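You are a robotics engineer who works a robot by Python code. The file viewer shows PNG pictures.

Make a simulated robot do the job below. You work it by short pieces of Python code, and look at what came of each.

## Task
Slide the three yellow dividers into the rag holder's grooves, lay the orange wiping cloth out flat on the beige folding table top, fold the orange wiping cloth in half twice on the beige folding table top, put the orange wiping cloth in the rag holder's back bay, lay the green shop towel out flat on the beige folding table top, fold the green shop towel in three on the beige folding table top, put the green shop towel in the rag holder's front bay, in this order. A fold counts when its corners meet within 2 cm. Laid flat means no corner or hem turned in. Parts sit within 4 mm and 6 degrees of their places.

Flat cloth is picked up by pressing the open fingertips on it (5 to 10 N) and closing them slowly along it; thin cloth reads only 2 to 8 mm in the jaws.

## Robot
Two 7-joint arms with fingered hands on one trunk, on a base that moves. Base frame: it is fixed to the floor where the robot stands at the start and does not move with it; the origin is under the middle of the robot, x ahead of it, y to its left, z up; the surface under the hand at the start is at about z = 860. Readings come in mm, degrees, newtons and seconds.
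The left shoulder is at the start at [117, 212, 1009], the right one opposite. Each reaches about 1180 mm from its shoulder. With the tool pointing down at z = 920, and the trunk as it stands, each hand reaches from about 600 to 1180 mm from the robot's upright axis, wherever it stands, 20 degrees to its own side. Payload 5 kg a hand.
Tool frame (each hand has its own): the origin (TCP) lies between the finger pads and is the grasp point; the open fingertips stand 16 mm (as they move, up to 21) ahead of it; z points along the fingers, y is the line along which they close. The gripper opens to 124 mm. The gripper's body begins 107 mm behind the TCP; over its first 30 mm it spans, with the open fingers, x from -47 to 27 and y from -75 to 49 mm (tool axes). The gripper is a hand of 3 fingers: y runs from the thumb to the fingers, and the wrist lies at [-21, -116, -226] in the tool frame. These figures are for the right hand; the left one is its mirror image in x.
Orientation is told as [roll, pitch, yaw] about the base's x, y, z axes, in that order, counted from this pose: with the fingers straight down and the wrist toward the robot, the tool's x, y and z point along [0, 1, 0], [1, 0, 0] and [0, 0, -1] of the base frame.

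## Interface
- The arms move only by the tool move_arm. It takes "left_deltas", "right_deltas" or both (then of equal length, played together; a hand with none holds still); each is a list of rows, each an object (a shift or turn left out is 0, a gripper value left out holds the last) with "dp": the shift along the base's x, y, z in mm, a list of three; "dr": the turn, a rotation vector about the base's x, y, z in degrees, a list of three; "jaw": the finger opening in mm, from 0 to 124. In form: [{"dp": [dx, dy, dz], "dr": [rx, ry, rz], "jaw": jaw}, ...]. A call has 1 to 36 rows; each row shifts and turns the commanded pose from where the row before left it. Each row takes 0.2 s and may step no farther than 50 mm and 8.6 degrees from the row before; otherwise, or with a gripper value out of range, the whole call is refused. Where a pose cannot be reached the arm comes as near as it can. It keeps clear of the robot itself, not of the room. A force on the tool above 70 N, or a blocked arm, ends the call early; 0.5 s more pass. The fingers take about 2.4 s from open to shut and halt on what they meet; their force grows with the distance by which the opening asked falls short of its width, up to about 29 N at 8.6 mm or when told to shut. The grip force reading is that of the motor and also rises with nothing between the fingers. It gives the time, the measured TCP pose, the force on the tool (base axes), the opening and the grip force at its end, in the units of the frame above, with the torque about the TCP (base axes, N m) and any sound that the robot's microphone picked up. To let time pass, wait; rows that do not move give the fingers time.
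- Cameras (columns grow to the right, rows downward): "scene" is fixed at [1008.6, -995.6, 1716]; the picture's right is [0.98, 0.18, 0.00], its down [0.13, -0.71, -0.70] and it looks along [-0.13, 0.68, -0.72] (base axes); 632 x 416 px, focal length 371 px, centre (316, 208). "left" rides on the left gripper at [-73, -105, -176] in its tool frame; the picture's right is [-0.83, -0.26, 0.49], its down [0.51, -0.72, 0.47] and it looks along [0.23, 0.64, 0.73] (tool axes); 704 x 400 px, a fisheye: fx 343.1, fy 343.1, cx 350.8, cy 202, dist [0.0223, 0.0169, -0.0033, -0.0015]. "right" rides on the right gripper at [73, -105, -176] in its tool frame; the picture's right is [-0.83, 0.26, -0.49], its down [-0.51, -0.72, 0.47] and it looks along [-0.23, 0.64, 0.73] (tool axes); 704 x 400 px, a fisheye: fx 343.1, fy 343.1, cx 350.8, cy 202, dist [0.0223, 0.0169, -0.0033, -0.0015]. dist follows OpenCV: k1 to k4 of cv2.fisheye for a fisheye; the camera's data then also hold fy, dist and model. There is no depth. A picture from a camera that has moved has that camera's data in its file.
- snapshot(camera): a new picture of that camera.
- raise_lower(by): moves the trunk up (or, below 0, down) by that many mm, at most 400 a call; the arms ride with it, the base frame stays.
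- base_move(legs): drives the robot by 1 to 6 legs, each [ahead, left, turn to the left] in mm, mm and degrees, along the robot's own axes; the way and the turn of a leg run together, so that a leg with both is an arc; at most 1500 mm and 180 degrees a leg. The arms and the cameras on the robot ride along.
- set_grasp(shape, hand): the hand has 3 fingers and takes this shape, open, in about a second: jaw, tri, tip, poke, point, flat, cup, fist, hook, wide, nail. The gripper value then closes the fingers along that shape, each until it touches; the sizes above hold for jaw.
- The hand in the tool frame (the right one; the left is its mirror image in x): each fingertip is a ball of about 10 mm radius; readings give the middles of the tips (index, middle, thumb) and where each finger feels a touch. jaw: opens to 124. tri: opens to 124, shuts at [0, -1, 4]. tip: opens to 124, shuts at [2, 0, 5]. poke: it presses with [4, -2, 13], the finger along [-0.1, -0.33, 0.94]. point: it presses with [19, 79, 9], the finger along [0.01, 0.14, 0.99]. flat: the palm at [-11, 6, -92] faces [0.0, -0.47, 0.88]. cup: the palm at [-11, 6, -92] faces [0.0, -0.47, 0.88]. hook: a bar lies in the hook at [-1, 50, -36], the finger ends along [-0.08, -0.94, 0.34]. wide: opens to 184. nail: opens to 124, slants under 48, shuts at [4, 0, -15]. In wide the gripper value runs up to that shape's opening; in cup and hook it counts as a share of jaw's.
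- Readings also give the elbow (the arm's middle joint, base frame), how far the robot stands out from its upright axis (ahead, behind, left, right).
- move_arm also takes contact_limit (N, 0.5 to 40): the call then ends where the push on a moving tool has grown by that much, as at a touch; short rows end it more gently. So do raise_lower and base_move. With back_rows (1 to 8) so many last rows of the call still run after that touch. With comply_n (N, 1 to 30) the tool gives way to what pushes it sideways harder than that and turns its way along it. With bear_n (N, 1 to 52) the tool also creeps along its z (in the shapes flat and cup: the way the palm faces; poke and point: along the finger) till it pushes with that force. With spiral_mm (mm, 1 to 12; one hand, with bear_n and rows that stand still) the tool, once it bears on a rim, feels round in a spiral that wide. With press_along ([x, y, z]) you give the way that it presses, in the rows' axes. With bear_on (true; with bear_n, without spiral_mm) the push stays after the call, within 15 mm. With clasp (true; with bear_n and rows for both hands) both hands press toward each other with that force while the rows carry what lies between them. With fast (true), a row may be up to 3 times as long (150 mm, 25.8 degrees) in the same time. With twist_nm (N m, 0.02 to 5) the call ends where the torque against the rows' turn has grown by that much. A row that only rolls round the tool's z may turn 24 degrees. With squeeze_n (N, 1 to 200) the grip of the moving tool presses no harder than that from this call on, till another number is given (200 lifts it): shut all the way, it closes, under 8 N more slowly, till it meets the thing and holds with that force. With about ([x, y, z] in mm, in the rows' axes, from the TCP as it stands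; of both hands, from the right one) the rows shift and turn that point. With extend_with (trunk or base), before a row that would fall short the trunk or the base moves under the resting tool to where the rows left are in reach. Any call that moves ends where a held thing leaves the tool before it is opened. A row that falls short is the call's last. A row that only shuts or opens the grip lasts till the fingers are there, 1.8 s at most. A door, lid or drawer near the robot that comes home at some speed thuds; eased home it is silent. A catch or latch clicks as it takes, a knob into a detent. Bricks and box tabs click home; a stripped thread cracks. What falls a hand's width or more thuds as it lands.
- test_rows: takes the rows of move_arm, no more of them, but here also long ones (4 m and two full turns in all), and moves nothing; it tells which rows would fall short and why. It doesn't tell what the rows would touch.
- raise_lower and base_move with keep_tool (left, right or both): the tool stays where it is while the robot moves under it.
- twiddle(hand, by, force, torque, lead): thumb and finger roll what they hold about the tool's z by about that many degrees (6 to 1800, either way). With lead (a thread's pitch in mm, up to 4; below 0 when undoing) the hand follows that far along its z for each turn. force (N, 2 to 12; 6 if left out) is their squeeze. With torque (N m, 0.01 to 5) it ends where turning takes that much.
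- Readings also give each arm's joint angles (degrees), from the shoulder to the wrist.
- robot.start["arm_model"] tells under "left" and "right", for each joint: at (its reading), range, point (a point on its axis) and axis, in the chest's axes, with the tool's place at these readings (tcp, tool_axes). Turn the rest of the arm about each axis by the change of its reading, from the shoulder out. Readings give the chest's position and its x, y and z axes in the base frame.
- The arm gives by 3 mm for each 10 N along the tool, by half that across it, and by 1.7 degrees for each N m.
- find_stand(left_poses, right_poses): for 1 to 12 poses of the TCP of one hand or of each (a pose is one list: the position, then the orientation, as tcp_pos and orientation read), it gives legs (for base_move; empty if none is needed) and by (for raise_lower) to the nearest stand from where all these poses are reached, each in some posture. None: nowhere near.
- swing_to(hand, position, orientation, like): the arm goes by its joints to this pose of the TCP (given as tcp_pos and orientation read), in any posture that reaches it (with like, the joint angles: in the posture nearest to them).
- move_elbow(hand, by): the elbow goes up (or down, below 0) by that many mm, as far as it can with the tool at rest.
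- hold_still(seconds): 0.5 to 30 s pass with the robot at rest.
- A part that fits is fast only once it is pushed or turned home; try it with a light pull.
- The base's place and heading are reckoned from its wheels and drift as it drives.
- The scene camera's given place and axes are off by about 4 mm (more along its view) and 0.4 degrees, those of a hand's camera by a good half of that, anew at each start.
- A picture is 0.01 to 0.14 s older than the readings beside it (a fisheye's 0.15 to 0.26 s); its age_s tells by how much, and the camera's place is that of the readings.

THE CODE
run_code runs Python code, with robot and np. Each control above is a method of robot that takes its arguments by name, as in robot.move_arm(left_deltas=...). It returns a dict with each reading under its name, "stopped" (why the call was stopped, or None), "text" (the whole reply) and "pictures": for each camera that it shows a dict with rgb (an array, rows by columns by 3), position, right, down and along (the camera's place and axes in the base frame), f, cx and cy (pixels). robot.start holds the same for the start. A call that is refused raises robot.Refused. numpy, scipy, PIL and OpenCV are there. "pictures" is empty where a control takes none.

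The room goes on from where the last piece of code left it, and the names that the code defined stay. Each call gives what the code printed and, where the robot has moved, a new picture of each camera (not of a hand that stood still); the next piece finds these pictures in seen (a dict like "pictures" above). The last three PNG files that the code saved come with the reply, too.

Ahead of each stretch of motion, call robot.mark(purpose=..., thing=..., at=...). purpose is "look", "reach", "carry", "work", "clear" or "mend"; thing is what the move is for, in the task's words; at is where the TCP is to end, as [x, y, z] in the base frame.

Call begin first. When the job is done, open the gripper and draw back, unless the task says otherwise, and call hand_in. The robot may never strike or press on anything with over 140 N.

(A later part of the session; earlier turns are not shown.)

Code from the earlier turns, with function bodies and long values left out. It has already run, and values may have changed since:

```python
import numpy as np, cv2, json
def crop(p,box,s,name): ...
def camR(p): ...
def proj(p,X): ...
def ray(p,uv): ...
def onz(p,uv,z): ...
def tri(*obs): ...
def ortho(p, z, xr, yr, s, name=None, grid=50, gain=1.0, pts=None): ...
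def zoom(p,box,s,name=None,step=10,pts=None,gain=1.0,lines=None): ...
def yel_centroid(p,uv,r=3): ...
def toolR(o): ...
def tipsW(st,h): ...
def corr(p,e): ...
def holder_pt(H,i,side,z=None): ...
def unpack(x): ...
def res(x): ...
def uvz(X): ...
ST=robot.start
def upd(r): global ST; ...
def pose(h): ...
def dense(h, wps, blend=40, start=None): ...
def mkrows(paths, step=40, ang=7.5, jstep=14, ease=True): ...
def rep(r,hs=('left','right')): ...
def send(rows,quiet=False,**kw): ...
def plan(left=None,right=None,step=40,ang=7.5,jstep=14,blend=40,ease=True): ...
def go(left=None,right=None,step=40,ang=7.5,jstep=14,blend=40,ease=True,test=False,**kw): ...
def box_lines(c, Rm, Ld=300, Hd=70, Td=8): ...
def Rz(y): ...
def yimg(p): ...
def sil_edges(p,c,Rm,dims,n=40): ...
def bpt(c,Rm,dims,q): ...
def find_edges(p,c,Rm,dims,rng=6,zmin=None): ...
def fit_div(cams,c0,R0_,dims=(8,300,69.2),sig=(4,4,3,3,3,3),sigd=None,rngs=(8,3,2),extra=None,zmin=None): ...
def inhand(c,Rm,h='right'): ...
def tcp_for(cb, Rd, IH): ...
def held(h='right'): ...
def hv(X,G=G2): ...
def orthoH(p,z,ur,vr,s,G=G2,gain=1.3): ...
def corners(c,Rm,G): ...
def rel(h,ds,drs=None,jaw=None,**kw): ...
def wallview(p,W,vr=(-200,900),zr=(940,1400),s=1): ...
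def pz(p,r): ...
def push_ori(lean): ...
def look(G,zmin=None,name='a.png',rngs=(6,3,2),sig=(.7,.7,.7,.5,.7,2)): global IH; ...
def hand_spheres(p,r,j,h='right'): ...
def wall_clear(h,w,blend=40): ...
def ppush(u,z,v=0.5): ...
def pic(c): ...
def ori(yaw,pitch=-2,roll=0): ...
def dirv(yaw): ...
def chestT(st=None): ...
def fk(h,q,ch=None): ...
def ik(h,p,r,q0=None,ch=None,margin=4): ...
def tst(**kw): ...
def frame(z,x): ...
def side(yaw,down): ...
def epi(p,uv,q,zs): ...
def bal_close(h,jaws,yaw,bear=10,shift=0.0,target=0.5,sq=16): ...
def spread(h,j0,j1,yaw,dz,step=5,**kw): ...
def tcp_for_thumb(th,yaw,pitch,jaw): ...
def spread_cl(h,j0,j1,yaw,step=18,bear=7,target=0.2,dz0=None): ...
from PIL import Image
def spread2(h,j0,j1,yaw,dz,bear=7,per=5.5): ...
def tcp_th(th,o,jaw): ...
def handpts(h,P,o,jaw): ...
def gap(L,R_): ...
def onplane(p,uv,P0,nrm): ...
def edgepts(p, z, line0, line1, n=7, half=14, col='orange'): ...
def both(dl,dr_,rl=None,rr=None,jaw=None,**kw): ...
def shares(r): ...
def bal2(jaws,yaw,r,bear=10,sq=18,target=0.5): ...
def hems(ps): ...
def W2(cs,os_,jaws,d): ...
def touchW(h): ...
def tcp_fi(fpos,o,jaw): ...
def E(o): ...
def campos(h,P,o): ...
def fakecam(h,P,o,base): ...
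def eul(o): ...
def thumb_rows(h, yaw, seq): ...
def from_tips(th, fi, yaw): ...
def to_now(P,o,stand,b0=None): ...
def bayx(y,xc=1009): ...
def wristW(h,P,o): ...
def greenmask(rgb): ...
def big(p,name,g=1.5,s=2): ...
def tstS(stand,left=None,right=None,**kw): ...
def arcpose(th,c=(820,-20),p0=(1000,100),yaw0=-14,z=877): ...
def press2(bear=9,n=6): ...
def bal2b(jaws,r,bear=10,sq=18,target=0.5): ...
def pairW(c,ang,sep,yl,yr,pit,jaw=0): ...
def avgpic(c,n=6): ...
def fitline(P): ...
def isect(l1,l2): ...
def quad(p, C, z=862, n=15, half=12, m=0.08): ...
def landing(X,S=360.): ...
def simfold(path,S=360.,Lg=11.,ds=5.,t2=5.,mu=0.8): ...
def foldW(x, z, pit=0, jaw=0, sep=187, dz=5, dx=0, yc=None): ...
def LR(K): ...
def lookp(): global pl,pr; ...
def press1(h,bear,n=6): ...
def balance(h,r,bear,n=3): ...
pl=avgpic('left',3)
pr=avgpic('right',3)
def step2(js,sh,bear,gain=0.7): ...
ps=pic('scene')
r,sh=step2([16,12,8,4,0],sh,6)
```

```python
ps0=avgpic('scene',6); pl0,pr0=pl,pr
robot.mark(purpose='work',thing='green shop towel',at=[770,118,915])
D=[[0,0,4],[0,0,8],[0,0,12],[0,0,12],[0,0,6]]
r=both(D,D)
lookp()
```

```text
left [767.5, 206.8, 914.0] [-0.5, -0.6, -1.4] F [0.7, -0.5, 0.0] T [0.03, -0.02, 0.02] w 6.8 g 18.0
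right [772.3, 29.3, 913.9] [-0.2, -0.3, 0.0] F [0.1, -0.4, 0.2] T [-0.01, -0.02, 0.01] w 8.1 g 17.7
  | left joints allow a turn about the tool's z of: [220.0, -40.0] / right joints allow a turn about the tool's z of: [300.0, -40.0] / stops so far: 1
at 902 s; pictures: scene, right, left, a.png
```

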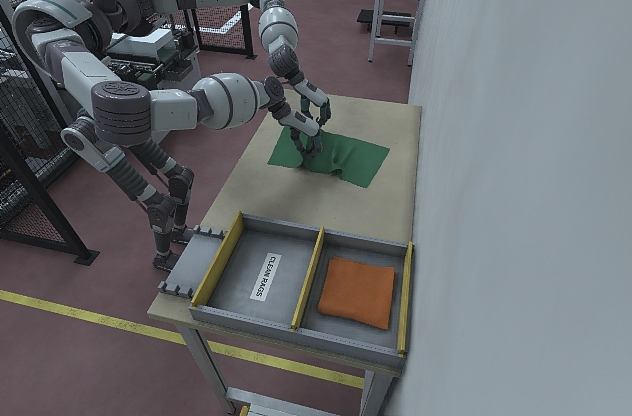

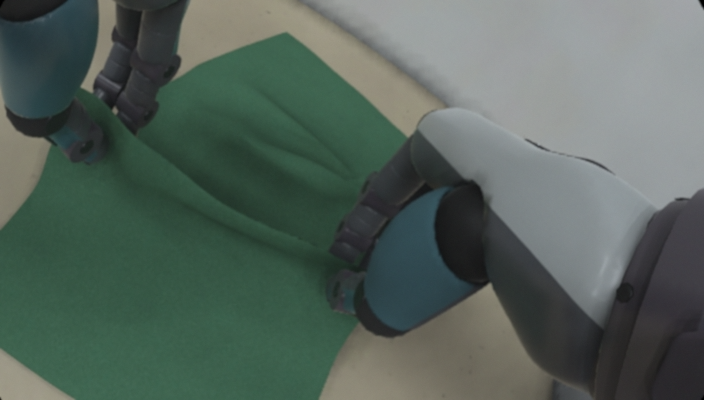

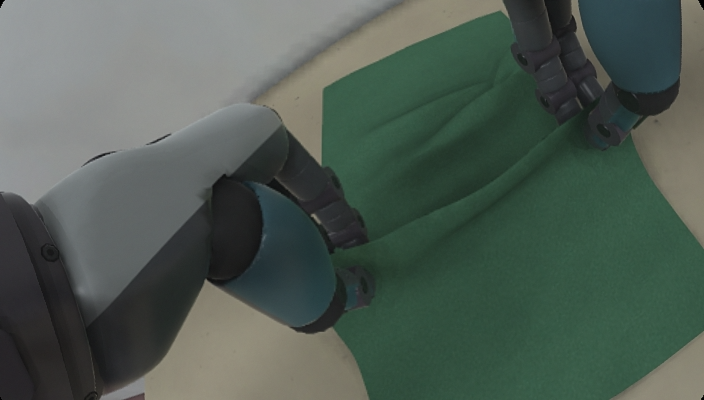

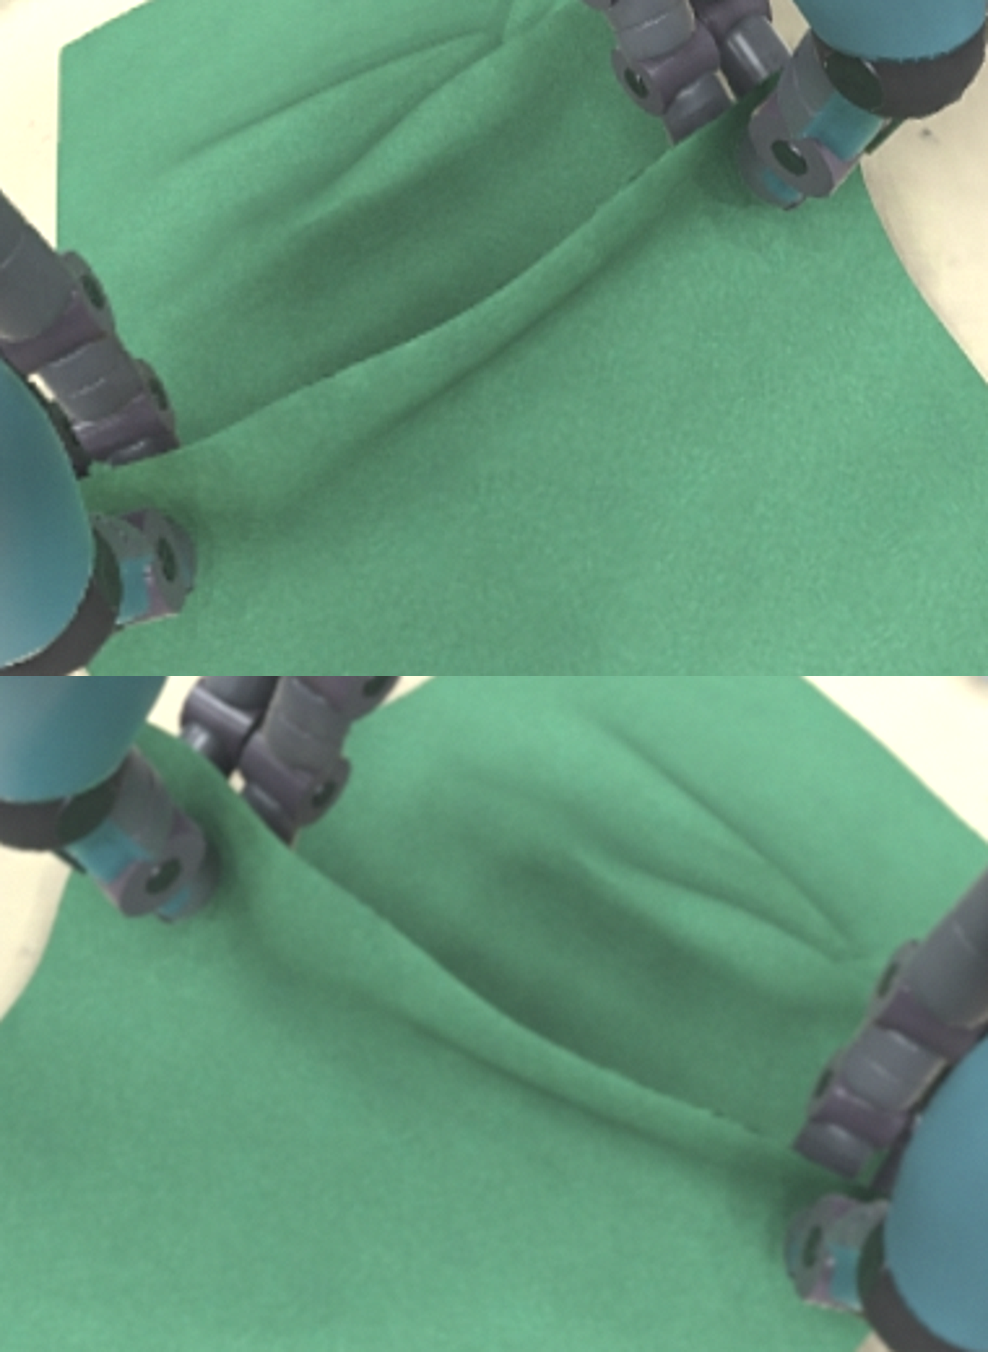

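```python
def FW(x,z,pit=0,jaw=0,sep=178,dz=0,dx=0,yc=118): return foldW(x,z,pit,jaw,sep=sep,dz=dz,dx=dx,yc=yc)
for sx in (0,-100,-180):
    print('stand',sx)
    K=[FW(700,1050),FW(630,1100),FW(570,1020),FW(660,940),FW(745,885,35)]
    tstS((sx,141,-0.2),**LR(K))
    K=[FW(600,950,-20,60),FW(525,865,-45,60),FW(540,950,-40,0),FW(600,1100,0,0)]
    tstS((sx,141,-0.2),**LR(K))
```

```text
stand 0
7 rows: every row is in reach
13 rows: left hand would fall short: row 10, 11, 12, 13 (row 10: joint 4 at its end (1 is at the shoulder); short by 4.0 mm and 0.0 degrees; another posture of the arm reaches the last pose; with extend_with the robot looks for a place from which the rows are in reach)
stand -100
7 rows: every row is in reach
13 rows: right hand would fall short: row 5, 6, 7, 8, 9, 10, 11 (row 5: joint 5 at its end (1 is at the shoulder); short by 30.0 mm and 8.0 degrees; another posture of the arm reaches the last pose; with extend_with the robot looks for a place from which the rows are in reach)
stand -180
7 rows: every row is in reach
13 rows: right hand would fall short: row 5, 6, 7, 8, 9, 10, 11 (row 5: joint 5 at its end (1 is at the shoulder); short by 21.0 mm and 7.0 degrees; another posture of the arm reaches the last pose; with extend_with the robot looks for a place from which the rows are in reach)
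at 902 s; pictures: scene
```

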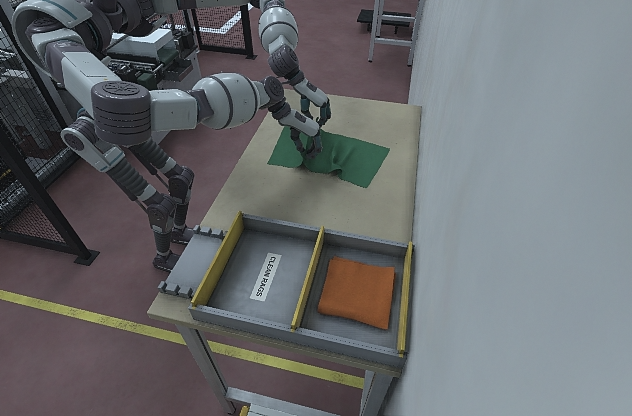

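```python
def FW(x,z,pit=0,jaw=0,sep=180,dz=0,dx=0,yc=118): return foldW(x,z,pit,jaw,sep=sep,dz=dz,dx=dx,yc=yc)
K=[FW(755,980),FW(715,1060),FW(670,1100)]
r=tst(**LR(K),step=18)
if 'every row' in r['text']:
    robot.mark(purpose='work',thing='green shop towel',at=[670,118,1100])
    r=go(**LR(K),step=18)
    r=upd(robot.hold_still(0.5)); rep(r)
    lookp(); ps=avgpic('scene',6); zoom(ps,(220,60,400,200),6,'s.png',step=0,gain=1.4)
```

```text
14 rows: every row is in reach
left [673.2, 206.9, 1098.4] [0.2, 0.4, -2.4] F [0.0, 0.4, -0.3] T [0.02, 0.0, -0.03] w 6.8 g 18.2
right [665.8, 27.0, 1100.3] [0.1, 0.2, -2.3] F [0.3, -0.1, 0.6] T [-0.02, 0.05, 0.03] w 8.1 g 18.0
  | left joints allow a turn about the tool's z of: [230.0, -40.0] / right joints allow a turn about the tool's z of: [40.0, -50.0] / stops so far: 1
Traceback (most recent call last):
  File "code370", line 7, in <module>
    r=upd(robot.hold_still(0.5)); rep(r)
          ~~~~~~~~~~~~~~~~^^^^^
TypeError: Robot.__getattr__.<locals>.call() takes 0 positional arguments but 1 was given
at 906 s; pictures: scene, right, left
```

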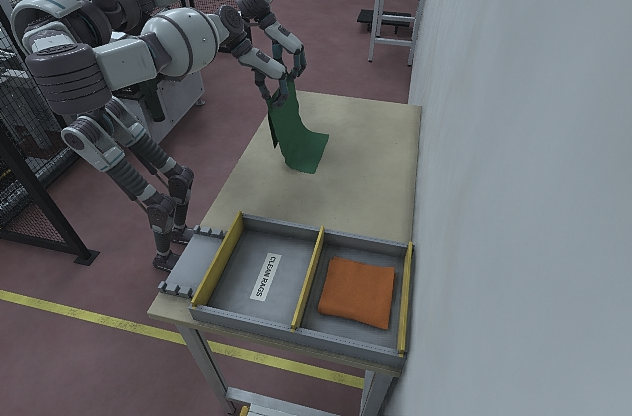

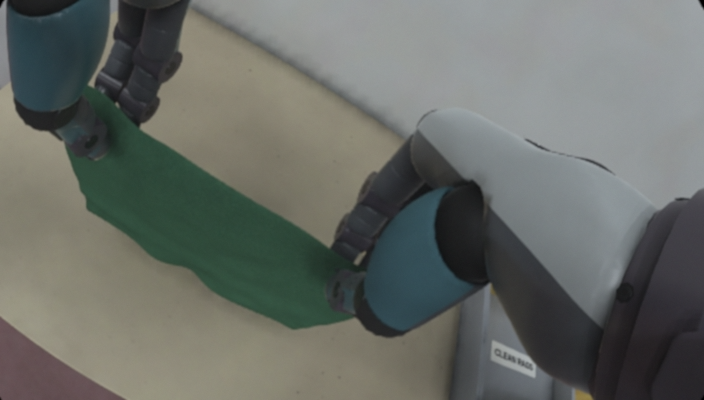

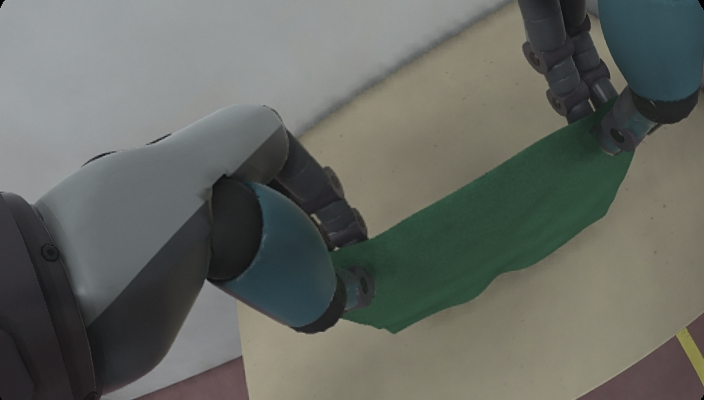

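```python
lookp(); ps=avgpic('scene',8); zoom(ps,(240,60,350,190),9,'s.png',step=10,gain=1.6)
zoom(pl,(320,80,680,350),3.4,'l.png',step=20,gain=2.0); zoom(pr,(40,70,400,340),3.4,'r.png',step=20,gain=2.0)
```

```text
at 908 s; pictures: s.png, l.png, r.png
```

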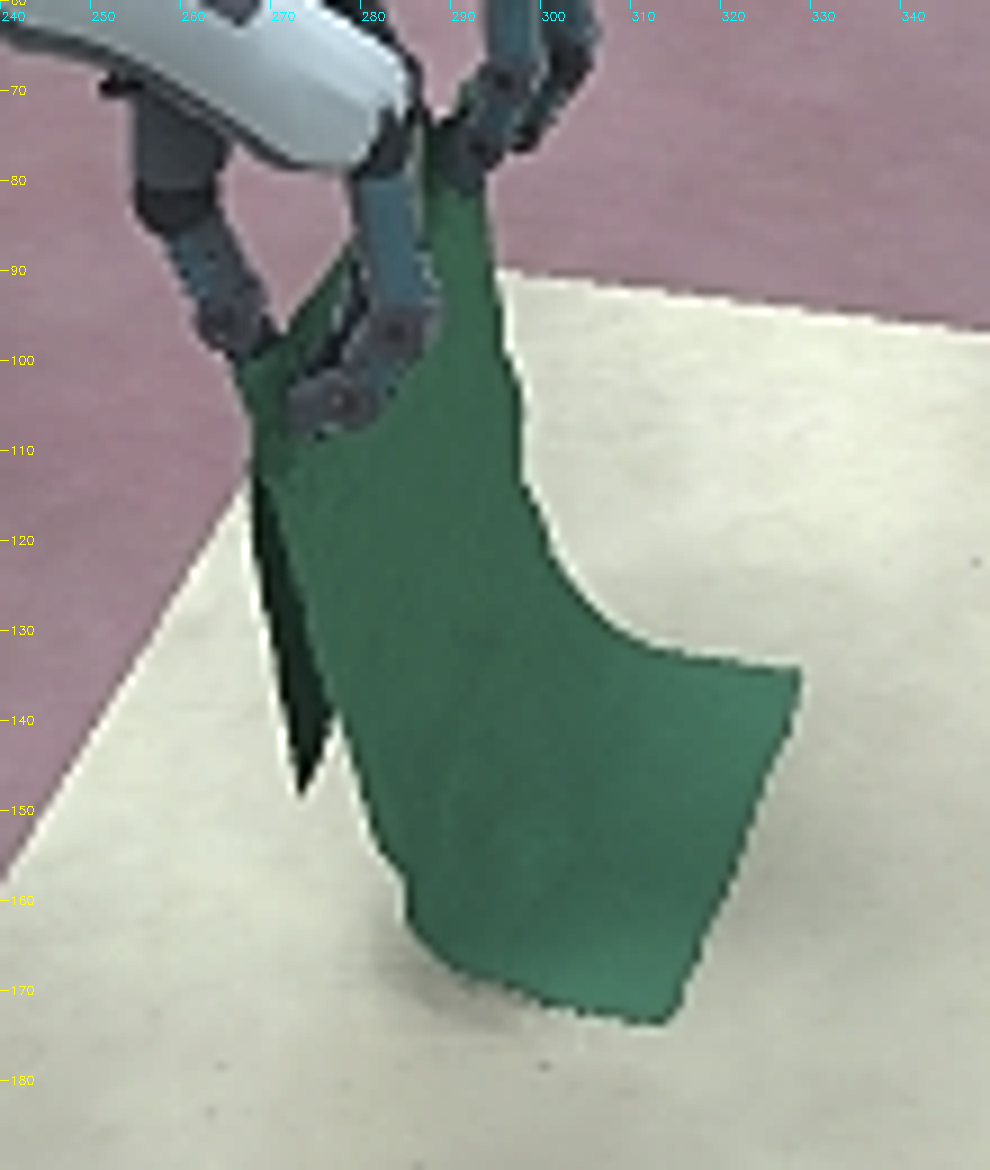

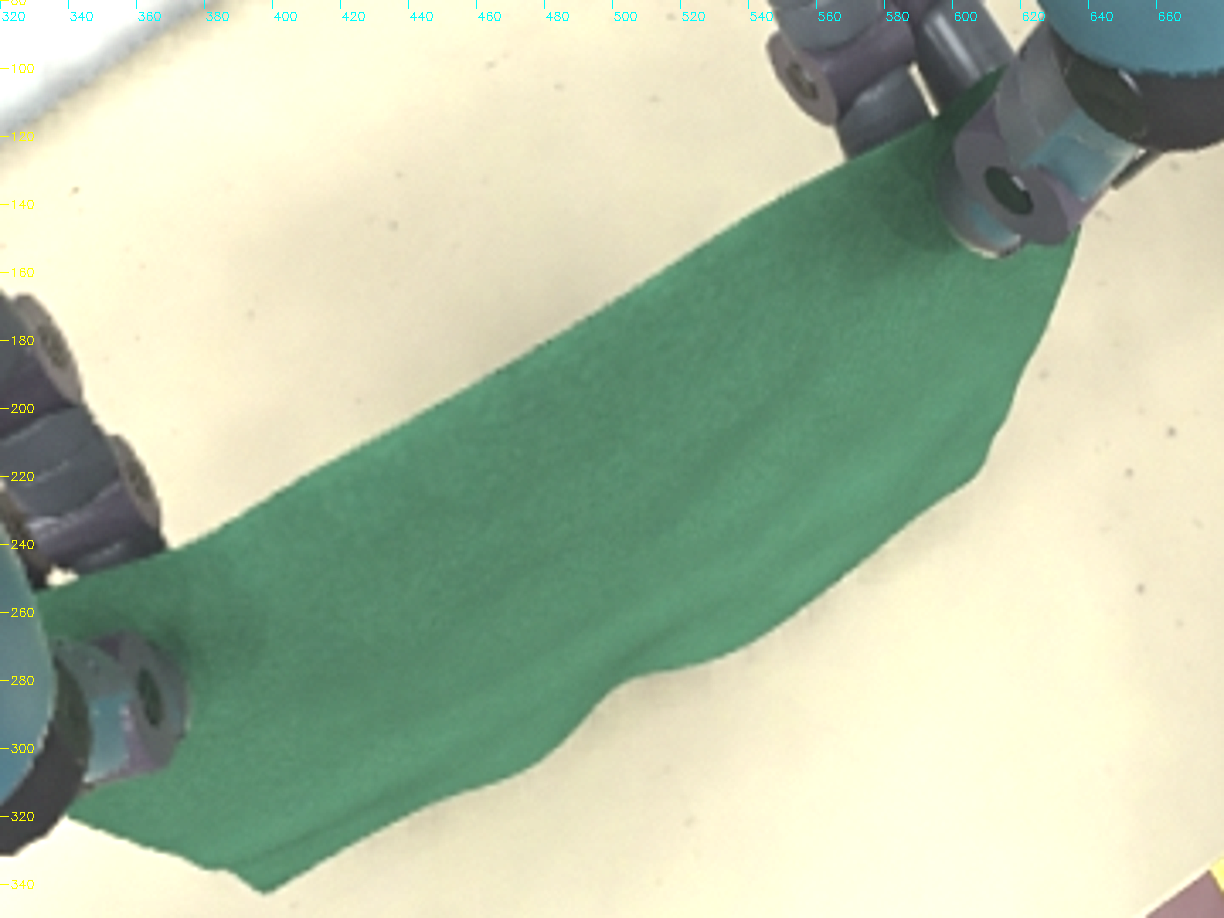

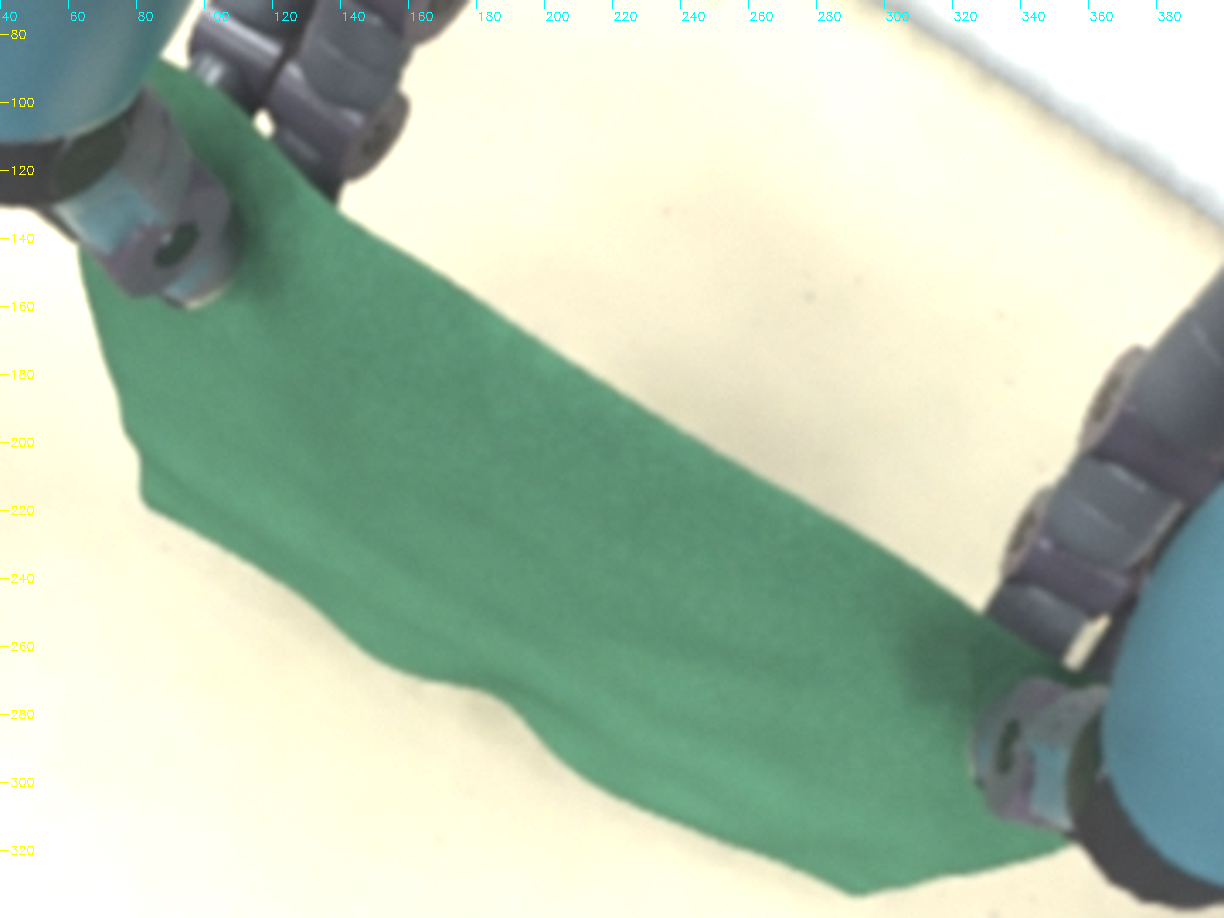

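```python
cL=tri((pl,(397.8,342.8)),(pr,(82.5,218.5))); cR=tri((pl,(607.5,220)),(pr,(292.5,333.5)))
print('near-left',cL,'near-right',cR)
print('scene check', tri((pl,(607.5,220)),(pr,(292.5,333.5)),(ps,(273.4,148.5))))
off=np.array([-8,5,0])
for uv in [(329.2,134.4),(314.2,173.8)]: print(onz(ps,uv,862)+off)
# apex: rays of the silhouette crossing the pinch plane
def onplane(p,uv,P0,n):
    a=np.array(p['position'],float); b=onz(p,uv,800.); d=b-a; return a+d*((P0-a)@n)/(d@n)
P0=np.array([669.5,117,1100.]); n=np.array([np.cos(np.radians(-2.4)),np.sin(np.radians(-2.4)),0])
for uv in [(332,254),(350,247),(372,241),(420,214),(480,181.5),(540,143),(570,127),(595,114.5),(612,101)]: print('l',onplane(pl,uv,P0,n).round(1))
for uv in [(88,87.5),(100,92),(118,109),(140,132),(200,170),(260,206),(330,251),(352,266)]: print('r',onplane(pr,uv,P0,n).round(1))
print(tipsW(ST,'left').round(1),tipsW(ST,'right').round(1))
```

```text
near-left (array([663.8, 245.9, 944.5]), [0.4, 0.5]) near-right (array([660.3,   2.8, 936.6]), [0.4, 0.4])
scene check (array([663.7,   2.2, 932.4]), [2.8, 1.8, 1.4])
[821.4 229.2 862. ]
[808.2 -14.3 862. ]
l [ 673.1  202.9 1126. ]
l [ 672.7  192.6 1123.2]
l [ 672.2  181.2 1117.5]
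l [ 670.9  150.8 1116.8]
l [ 669.4  113.9 1113.9]
l [ 667.7   74.1 1114.9]
l [ 666.8   52.7 1112.1]
l [ 666.    33.2 1108.7]
l [ 665.4   19.2 1110.7]
r [ 673.8  219.3 1125.5]
r [ 673.4  209.3 1128.2]
r [ 672.8  195.2 1123.7]
r [ 672.1  178.5 1116.1]
r [ 670.3  136.4 1115.5]
r [ 668.7   97.1 1115.4]
r [ 666.6   48.4 1110.7]
r [ 665.9   31.  1107.7]
[[ 684.6  197.1 1093.8]
 [ 685.1  222.  1093.7]
 [ 664.7  205.9 1095.9]] [[ 674.8   35.1 1098.3]
 [ 676.1   11.6 1096.4]
 [ 656.1   27.2 1099.1]]
at 908 s; pictures: none, as the robot has not moved
```

```python
S_=351.
for k in (24,30,36):
    path=[(-130,250),(-172,200),(-178,178),(k-165,165),(k-135,135),(k-100,100),(k-60,60),(-5,30),(0,12)]
    out=simfold(path,S=S_)
    res=[]
    for Ht in (135,100,60,30,12):
        i=min(range(len(out)),key=lambda i:abs(out[i][0][-1,1]-Ht)); X=out[i][0]
        res.append((Ht,round(X[-1,0]),round(X[:,0].min(),1),round(landing(X,S_)[0],1),round(out[i][1],1)))
    print(k,res)
```

```text
24 [(135, -111, np.float64(-171.0), np.float64(2.5), np.float64(2.4)), (100, -76, np.float64(-171.0), np.float64(2.6), np.float64(3.5)), (60, -36, np.float64(-171.0), np.float64(2.7), np.float64(6.9)), (30, -5, np.float64(-171.0), np.float64(2.6), np.float64(35.4)), (12, 0, np.float64(-170.9), np.float64(2.8), np.float64(-30.1))]
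30 [(135, -105, np.float64(-168.6), np.float64(8.3), np.float64(2.5)), (100, -70, np.float64(-168.6), np.float64(8.3), np.float64(3.7)), (60, -30, np.float64(-168.5), np.float64(8.4), np.float64(7.2)), (30, -5, np.float64(-168.5), np.float64(8.5), np.float64(8.4)), (12, 0, np.float64(-168.5), np.float64(8.2), np.float64(-43.2))]
36 [(135, -99, np.float64(-164.9), np.float64(14.1), np.float64(2.6)), (100, -64, np.float64(-164.9), np.float64(14.1), np.float64(3.8)), (60, -24, np.float64(-164.9), np.float64(14.2), np.float64(7.4)), (30, -5, np.float64(-164.8), np.float64(14.2), np.float64(1.1)), (12, 0, np.float64(-164.8), np.float64(14.1), np.float64(-21.6))]
at 908 s; pictures: none, as the robot has not moved
```

```python
for k,rev in ((22,(-168,188)),(22,(-175,186)),(16,(-172,186)),(26,(-175,186))):
    path=[(-135,250),(-160,210),rev,(k-170,170),(k-135,135),(k-100,100),(k-60,60),(-8,30),(0,14)]
    out=simfold(path,S=S_)
    res=[]
    for Ht in (170,135,100,30,14):
        i=min(range(len(out)),key=lambda i:abs(out[i][0][-1,1]-Ht)); X=out[i][0]
        res.append((Ht,round(X[-1,0]),float(round(X[:,0].min(),1)),float(round(landing(X,S_)[0],1)),float(round(out[i][1],1))))
    print(k,rev,res)
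```

```text
22 (-168, 188) [(170, -148, -182.5, -29.0, 10.2), (135, -113, -173.1, -0.7, 3.1), (100, -78, -173.1, -0.7, 4.4), (30, -8, -173.0, -0.7, 37.5), (14, 0, -173.0, -0.6, 71.4)]
22 (-175, 186) [(170, -148, -182.5, -29.0, 10.2), (135, -113, -173.1, -0.7, 3.1), (100, -78, -173.1, -0.7, 4.4), (30, -8, -173.0, -0.7, 37.5), (14, 0, -173.0, -0.6, 71.4)]
16 (-172, 186) [(170, -154, -184.5, -35.8, 9.6), (135, -119, -174.5, -4.3, 1.8), (100, -84, -174.4, -4.3, 2.8), (30, -8, -174.4, -4.1, 71.1), (14, 0, -173.5, -1.5, 85.1)]
26 (-175, 186) [(170, -144, -181.3, -26.0, 10.7), (135, -109, -169.4, 5.9, 1.7), (100, -74, -169.4, 5.9, 2.6), (30, -8, -169.3, 6.1, 7.0), (14, 0, -169.3, 5.8, -37.1)]
at 908 s; pictures: none, as the robot has not moved
```

```python
def FH(x,H,pit=0,jaw=0,**kw): 
    kw.setdefault('dz',15); kw.setdefault('yc',118+(670-x)*0.042)
    return FW(x,861.5+H-26,pit,jaw,**kw)
K=[FH(635,254),FH(602,248),FH(590,215),FH(585,192)]
r=tst(**LR(K),step=12,blend=15)
if 'every row' in r['text']:
    robot.mark(purpose='work',thing='green shop towel',at=[585,121,1035])
    r=go(**LR(K),step=12,blend=15)
    r=upd(robot.hold_still(seconds=0.5))
    lookp(); ps=avgpic('scene',8); zoom(ps,(220,70,330,190),9,'s.png',step=10,gain=1.6)
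```

```text
12 rows: every row is in reach
left [590.1, 211.3, 1027.1] [-0.1, -0.1, -2.3] F [-0.3, -0.9, -0.6] T [0.0, -0.01, 0.0] w 6.8 g 17.9
right [582.1, 32.7, 1043.6] [0.1, 0.0, -2.4] F [0.3, 0.6, -0.8] T [0.0, 0.0, 0.06] w 8.1 g 18.2
  | left joints allow a turn about the tool's z of: [250.0, -30.0] / right joints allow a turn about the tool's z of: [290.0, -60.0] / stops so far: 1
at 912 s; pictures: scene, right, left, a.png, s.png
```

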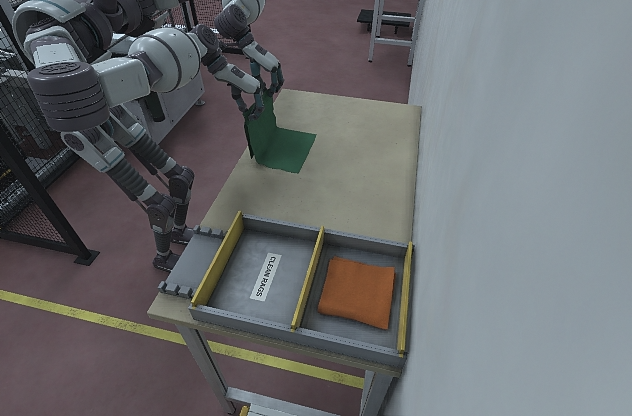

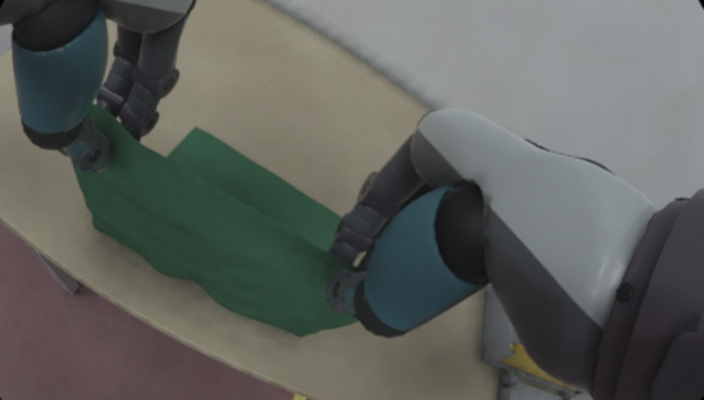

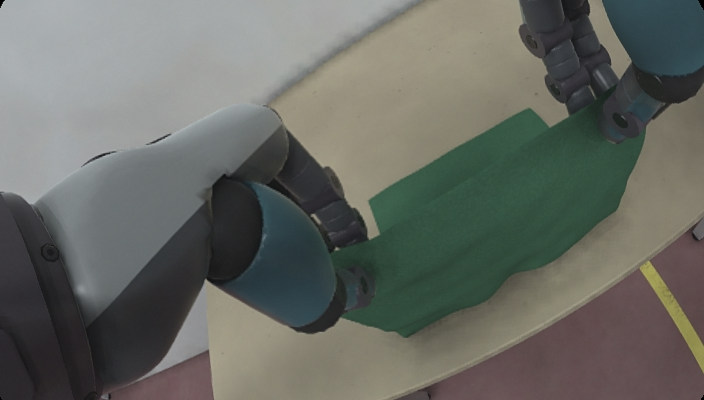

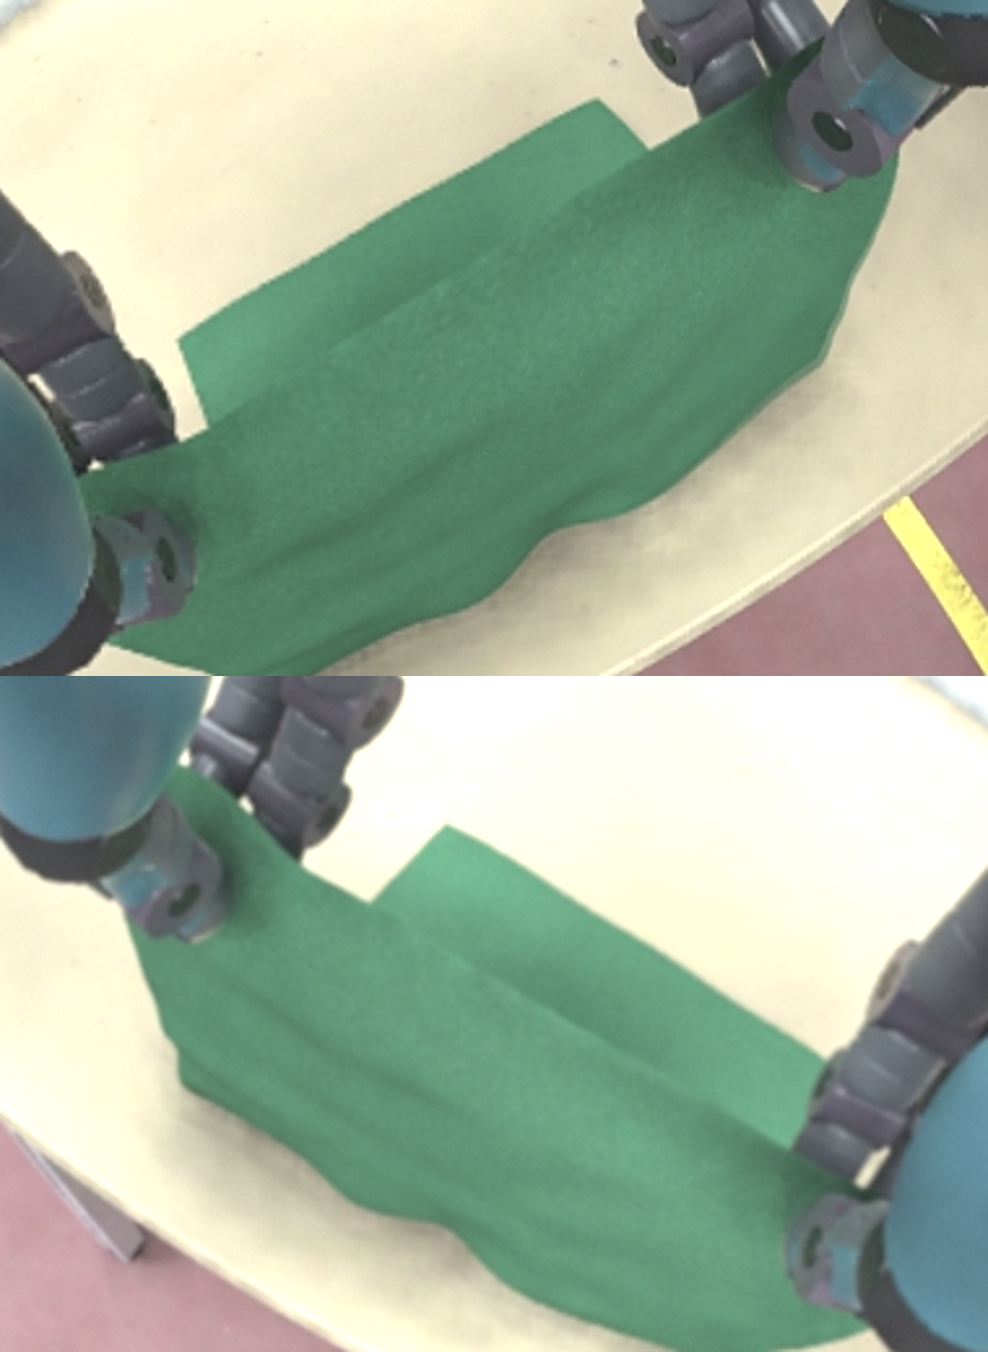

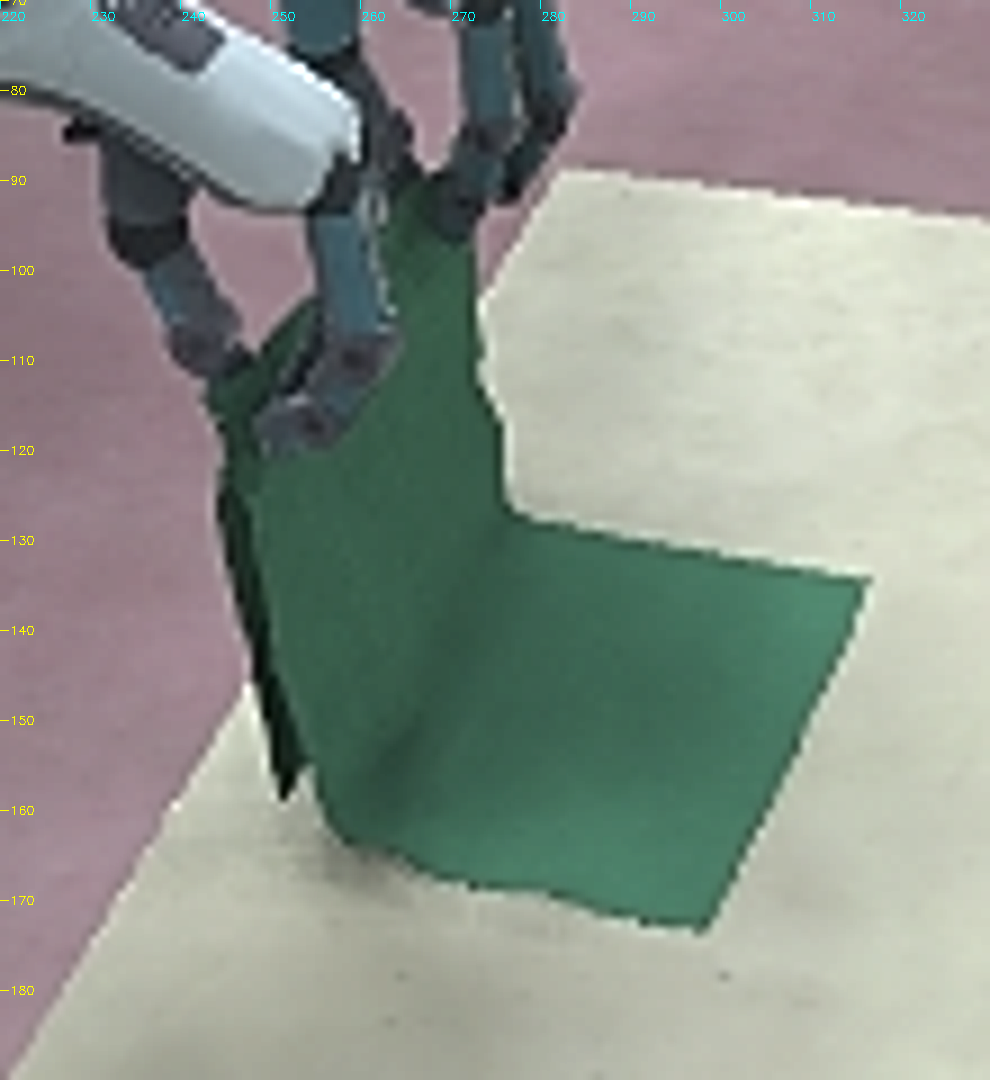

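```python
def uvl(x,y): return (300+x/2.6,70+y/2.6)
def uvr(x,y): return (24+x/2.6,70+(y-676)/2.6)
print('far-left',onz(pl,uvl(178,341),862.5),onz(pr,uvr(447,825),862.5),tri((pl,uvl(178,341)),(pr,uvr(447,825))),onz(ps,(316.9,134.3),862.5)+off)
print('far-right',onz(pl,uvl(597,98),862.5),onz(ps,(298.4,173.6),862.5)+off)
print('near-left',tri((pl,(406,337.5)),(pr,uvr(182,1083))),'near-right',tri((pl,uvl(824,362)),(pr,(302,336.5))))
ortho(pl,862,(480,840),(-60,300),2.6,'l.png',grid=50,gain=1.7); ortho(pr,862,(480,840),(-60,300),2.6,'r.png',grid=50,gain=1.7)
print(edgepts(pl,862.5,(755,0),(768,228),n=7,col='green').round(1))
print(edgepts(pr,862.5,(755,0),(768,228),n=7,col='green').round(1))
```

```text
far-left [768.7 218.4 862.5] [768.5 217.3 862.5] (array([777.4, 220.6, 851.9]), [0.2, 0.2]) [773.8 219.9 862.5]
far-right [753.  -23.6 862.5] [753.8 -24.3 862.5]
near-left (array([579.1, 235.6, 884.9]), [0.2, 0.2]) near-right (array([578.8,  -6.3, 873.3]), [0.3, 0.3])
[[756.5  -0.1]
 [758.9  37.9]
 [762.6  75.8]
 [765.  113.8]
 [767.2 151.8]
 [770.1 189.8]]
[[755.2  -0. ]
 [757.4  38. ]
 [761.8  75.9]
 [763.7 113.9]
 [766.4 151.8]
 [769.1 189.8]]
at 912 s; pictures: l.png, r.png
```

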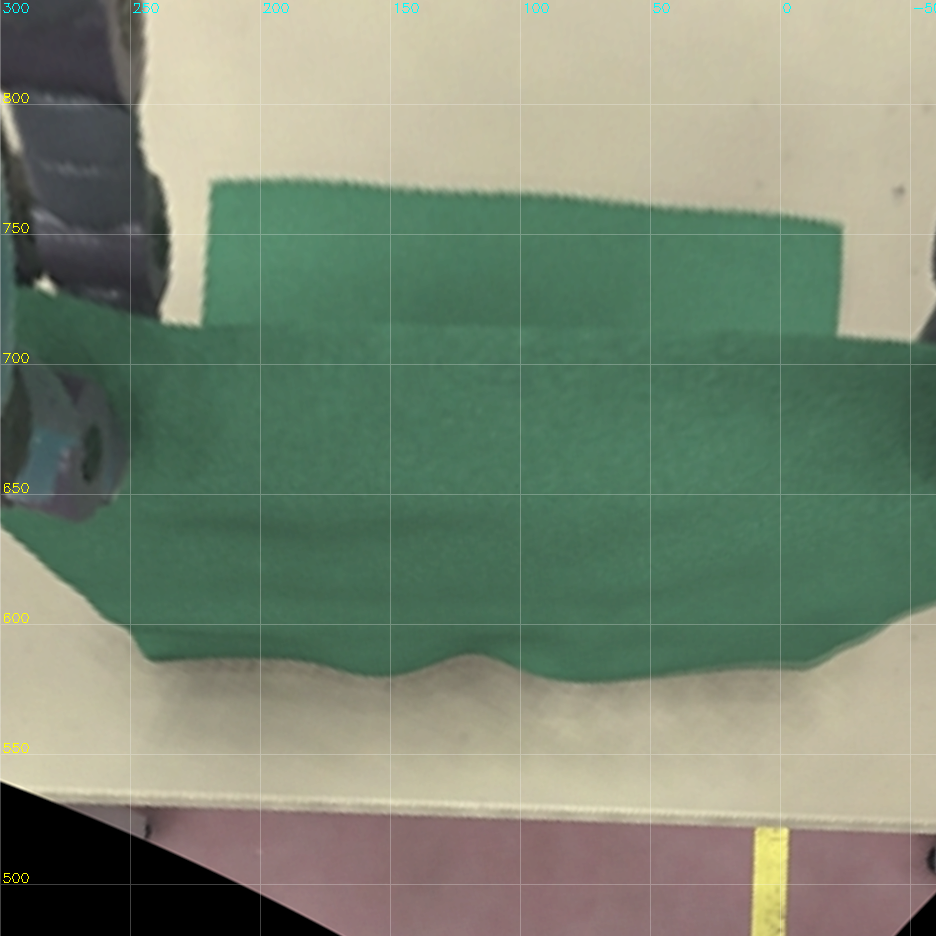

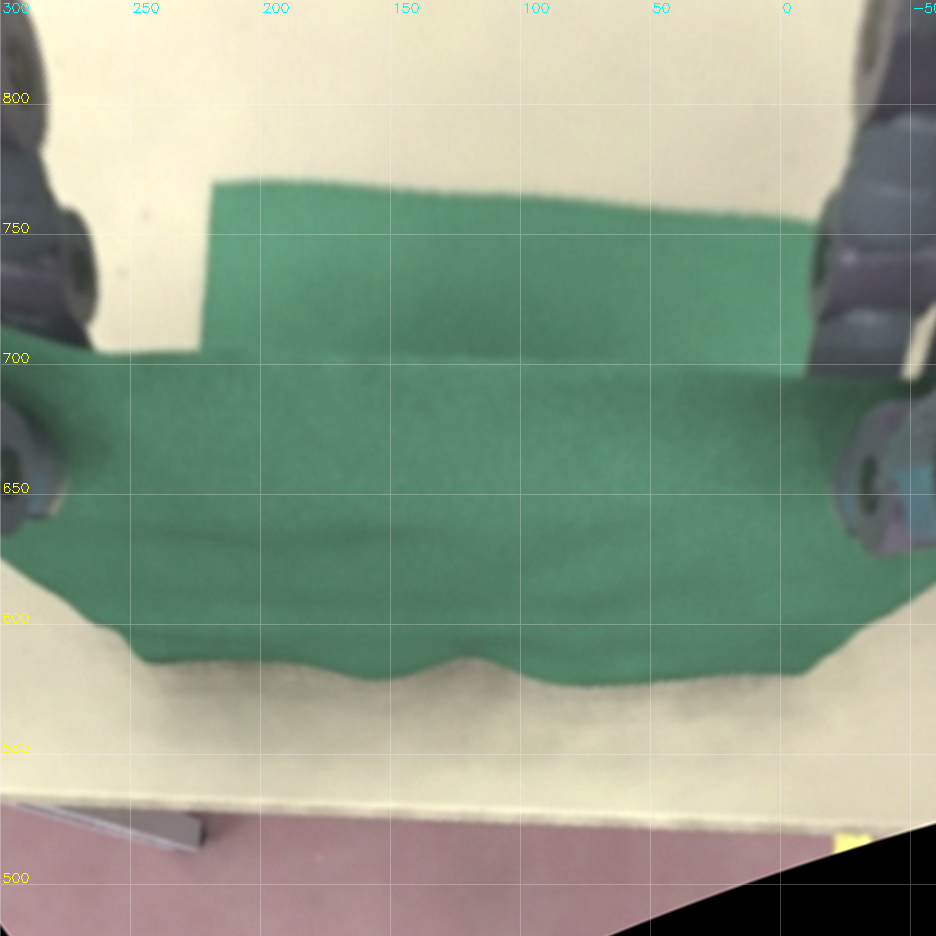

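```python
X2=762.5
def FZ(x,H,pit=0,jaw=0,dz=11,sep=180,dx=0,dy=0,a=86.2):
    c=np.array([x,96+dy+(763-x)*0.068,861.5+H-10]); d=sep*np.array([np.cos(np.radians(a)),np.sin(np.radians(a)),0])
    return (c+d/2+[dx/2,0,-dz],ori(a-90,pit),jaw),(c-d/2+[-dx/2,0,0],ori(a-90,pit),jaw)
k=22
K=[FZ(X2+k-190,188),FZ(X2+k-170,170),FZ(X2+k-130,130)]
r=tst(**LR(K),step=10,blend=10)
if 'every row' in r['text']:
    robot.mark(purpose='work',thing='green shop towel',at=[654,103,976])
    r=go(**LR(K),step=10,blend=10)
    r=upd(robot.hold_still(seconds=0.5))
    lookp(); ps=avgpic('scene',8); zoom(ps,(230,80,330,190),10,'s.png',step=10,gain=1.8)
```

```text
12 rows: every row is in reach
left [658.7, 193.5, 970.6] [-0.1, -0.1, -3.8] F [0.5, -0.5, -0.1] T [0.0, -0.02, -0.01] w 6.8 g 18.2
right [648.0, 13.2, 980.5] [-0.1, 0.1, -3.5] F [0.3, 1.8, -0.4] T [-0.01, 0.0, 0.0] w 8.1 g 18.2
  | left joints allow a turn about the tool's z of: [240.0, -40.0] / right joints allow a turn about the tool's z of: [290.0, -50.0] / stops so far: 1
at 915 s; pictures: scene, right, left, a.png, s.png
```

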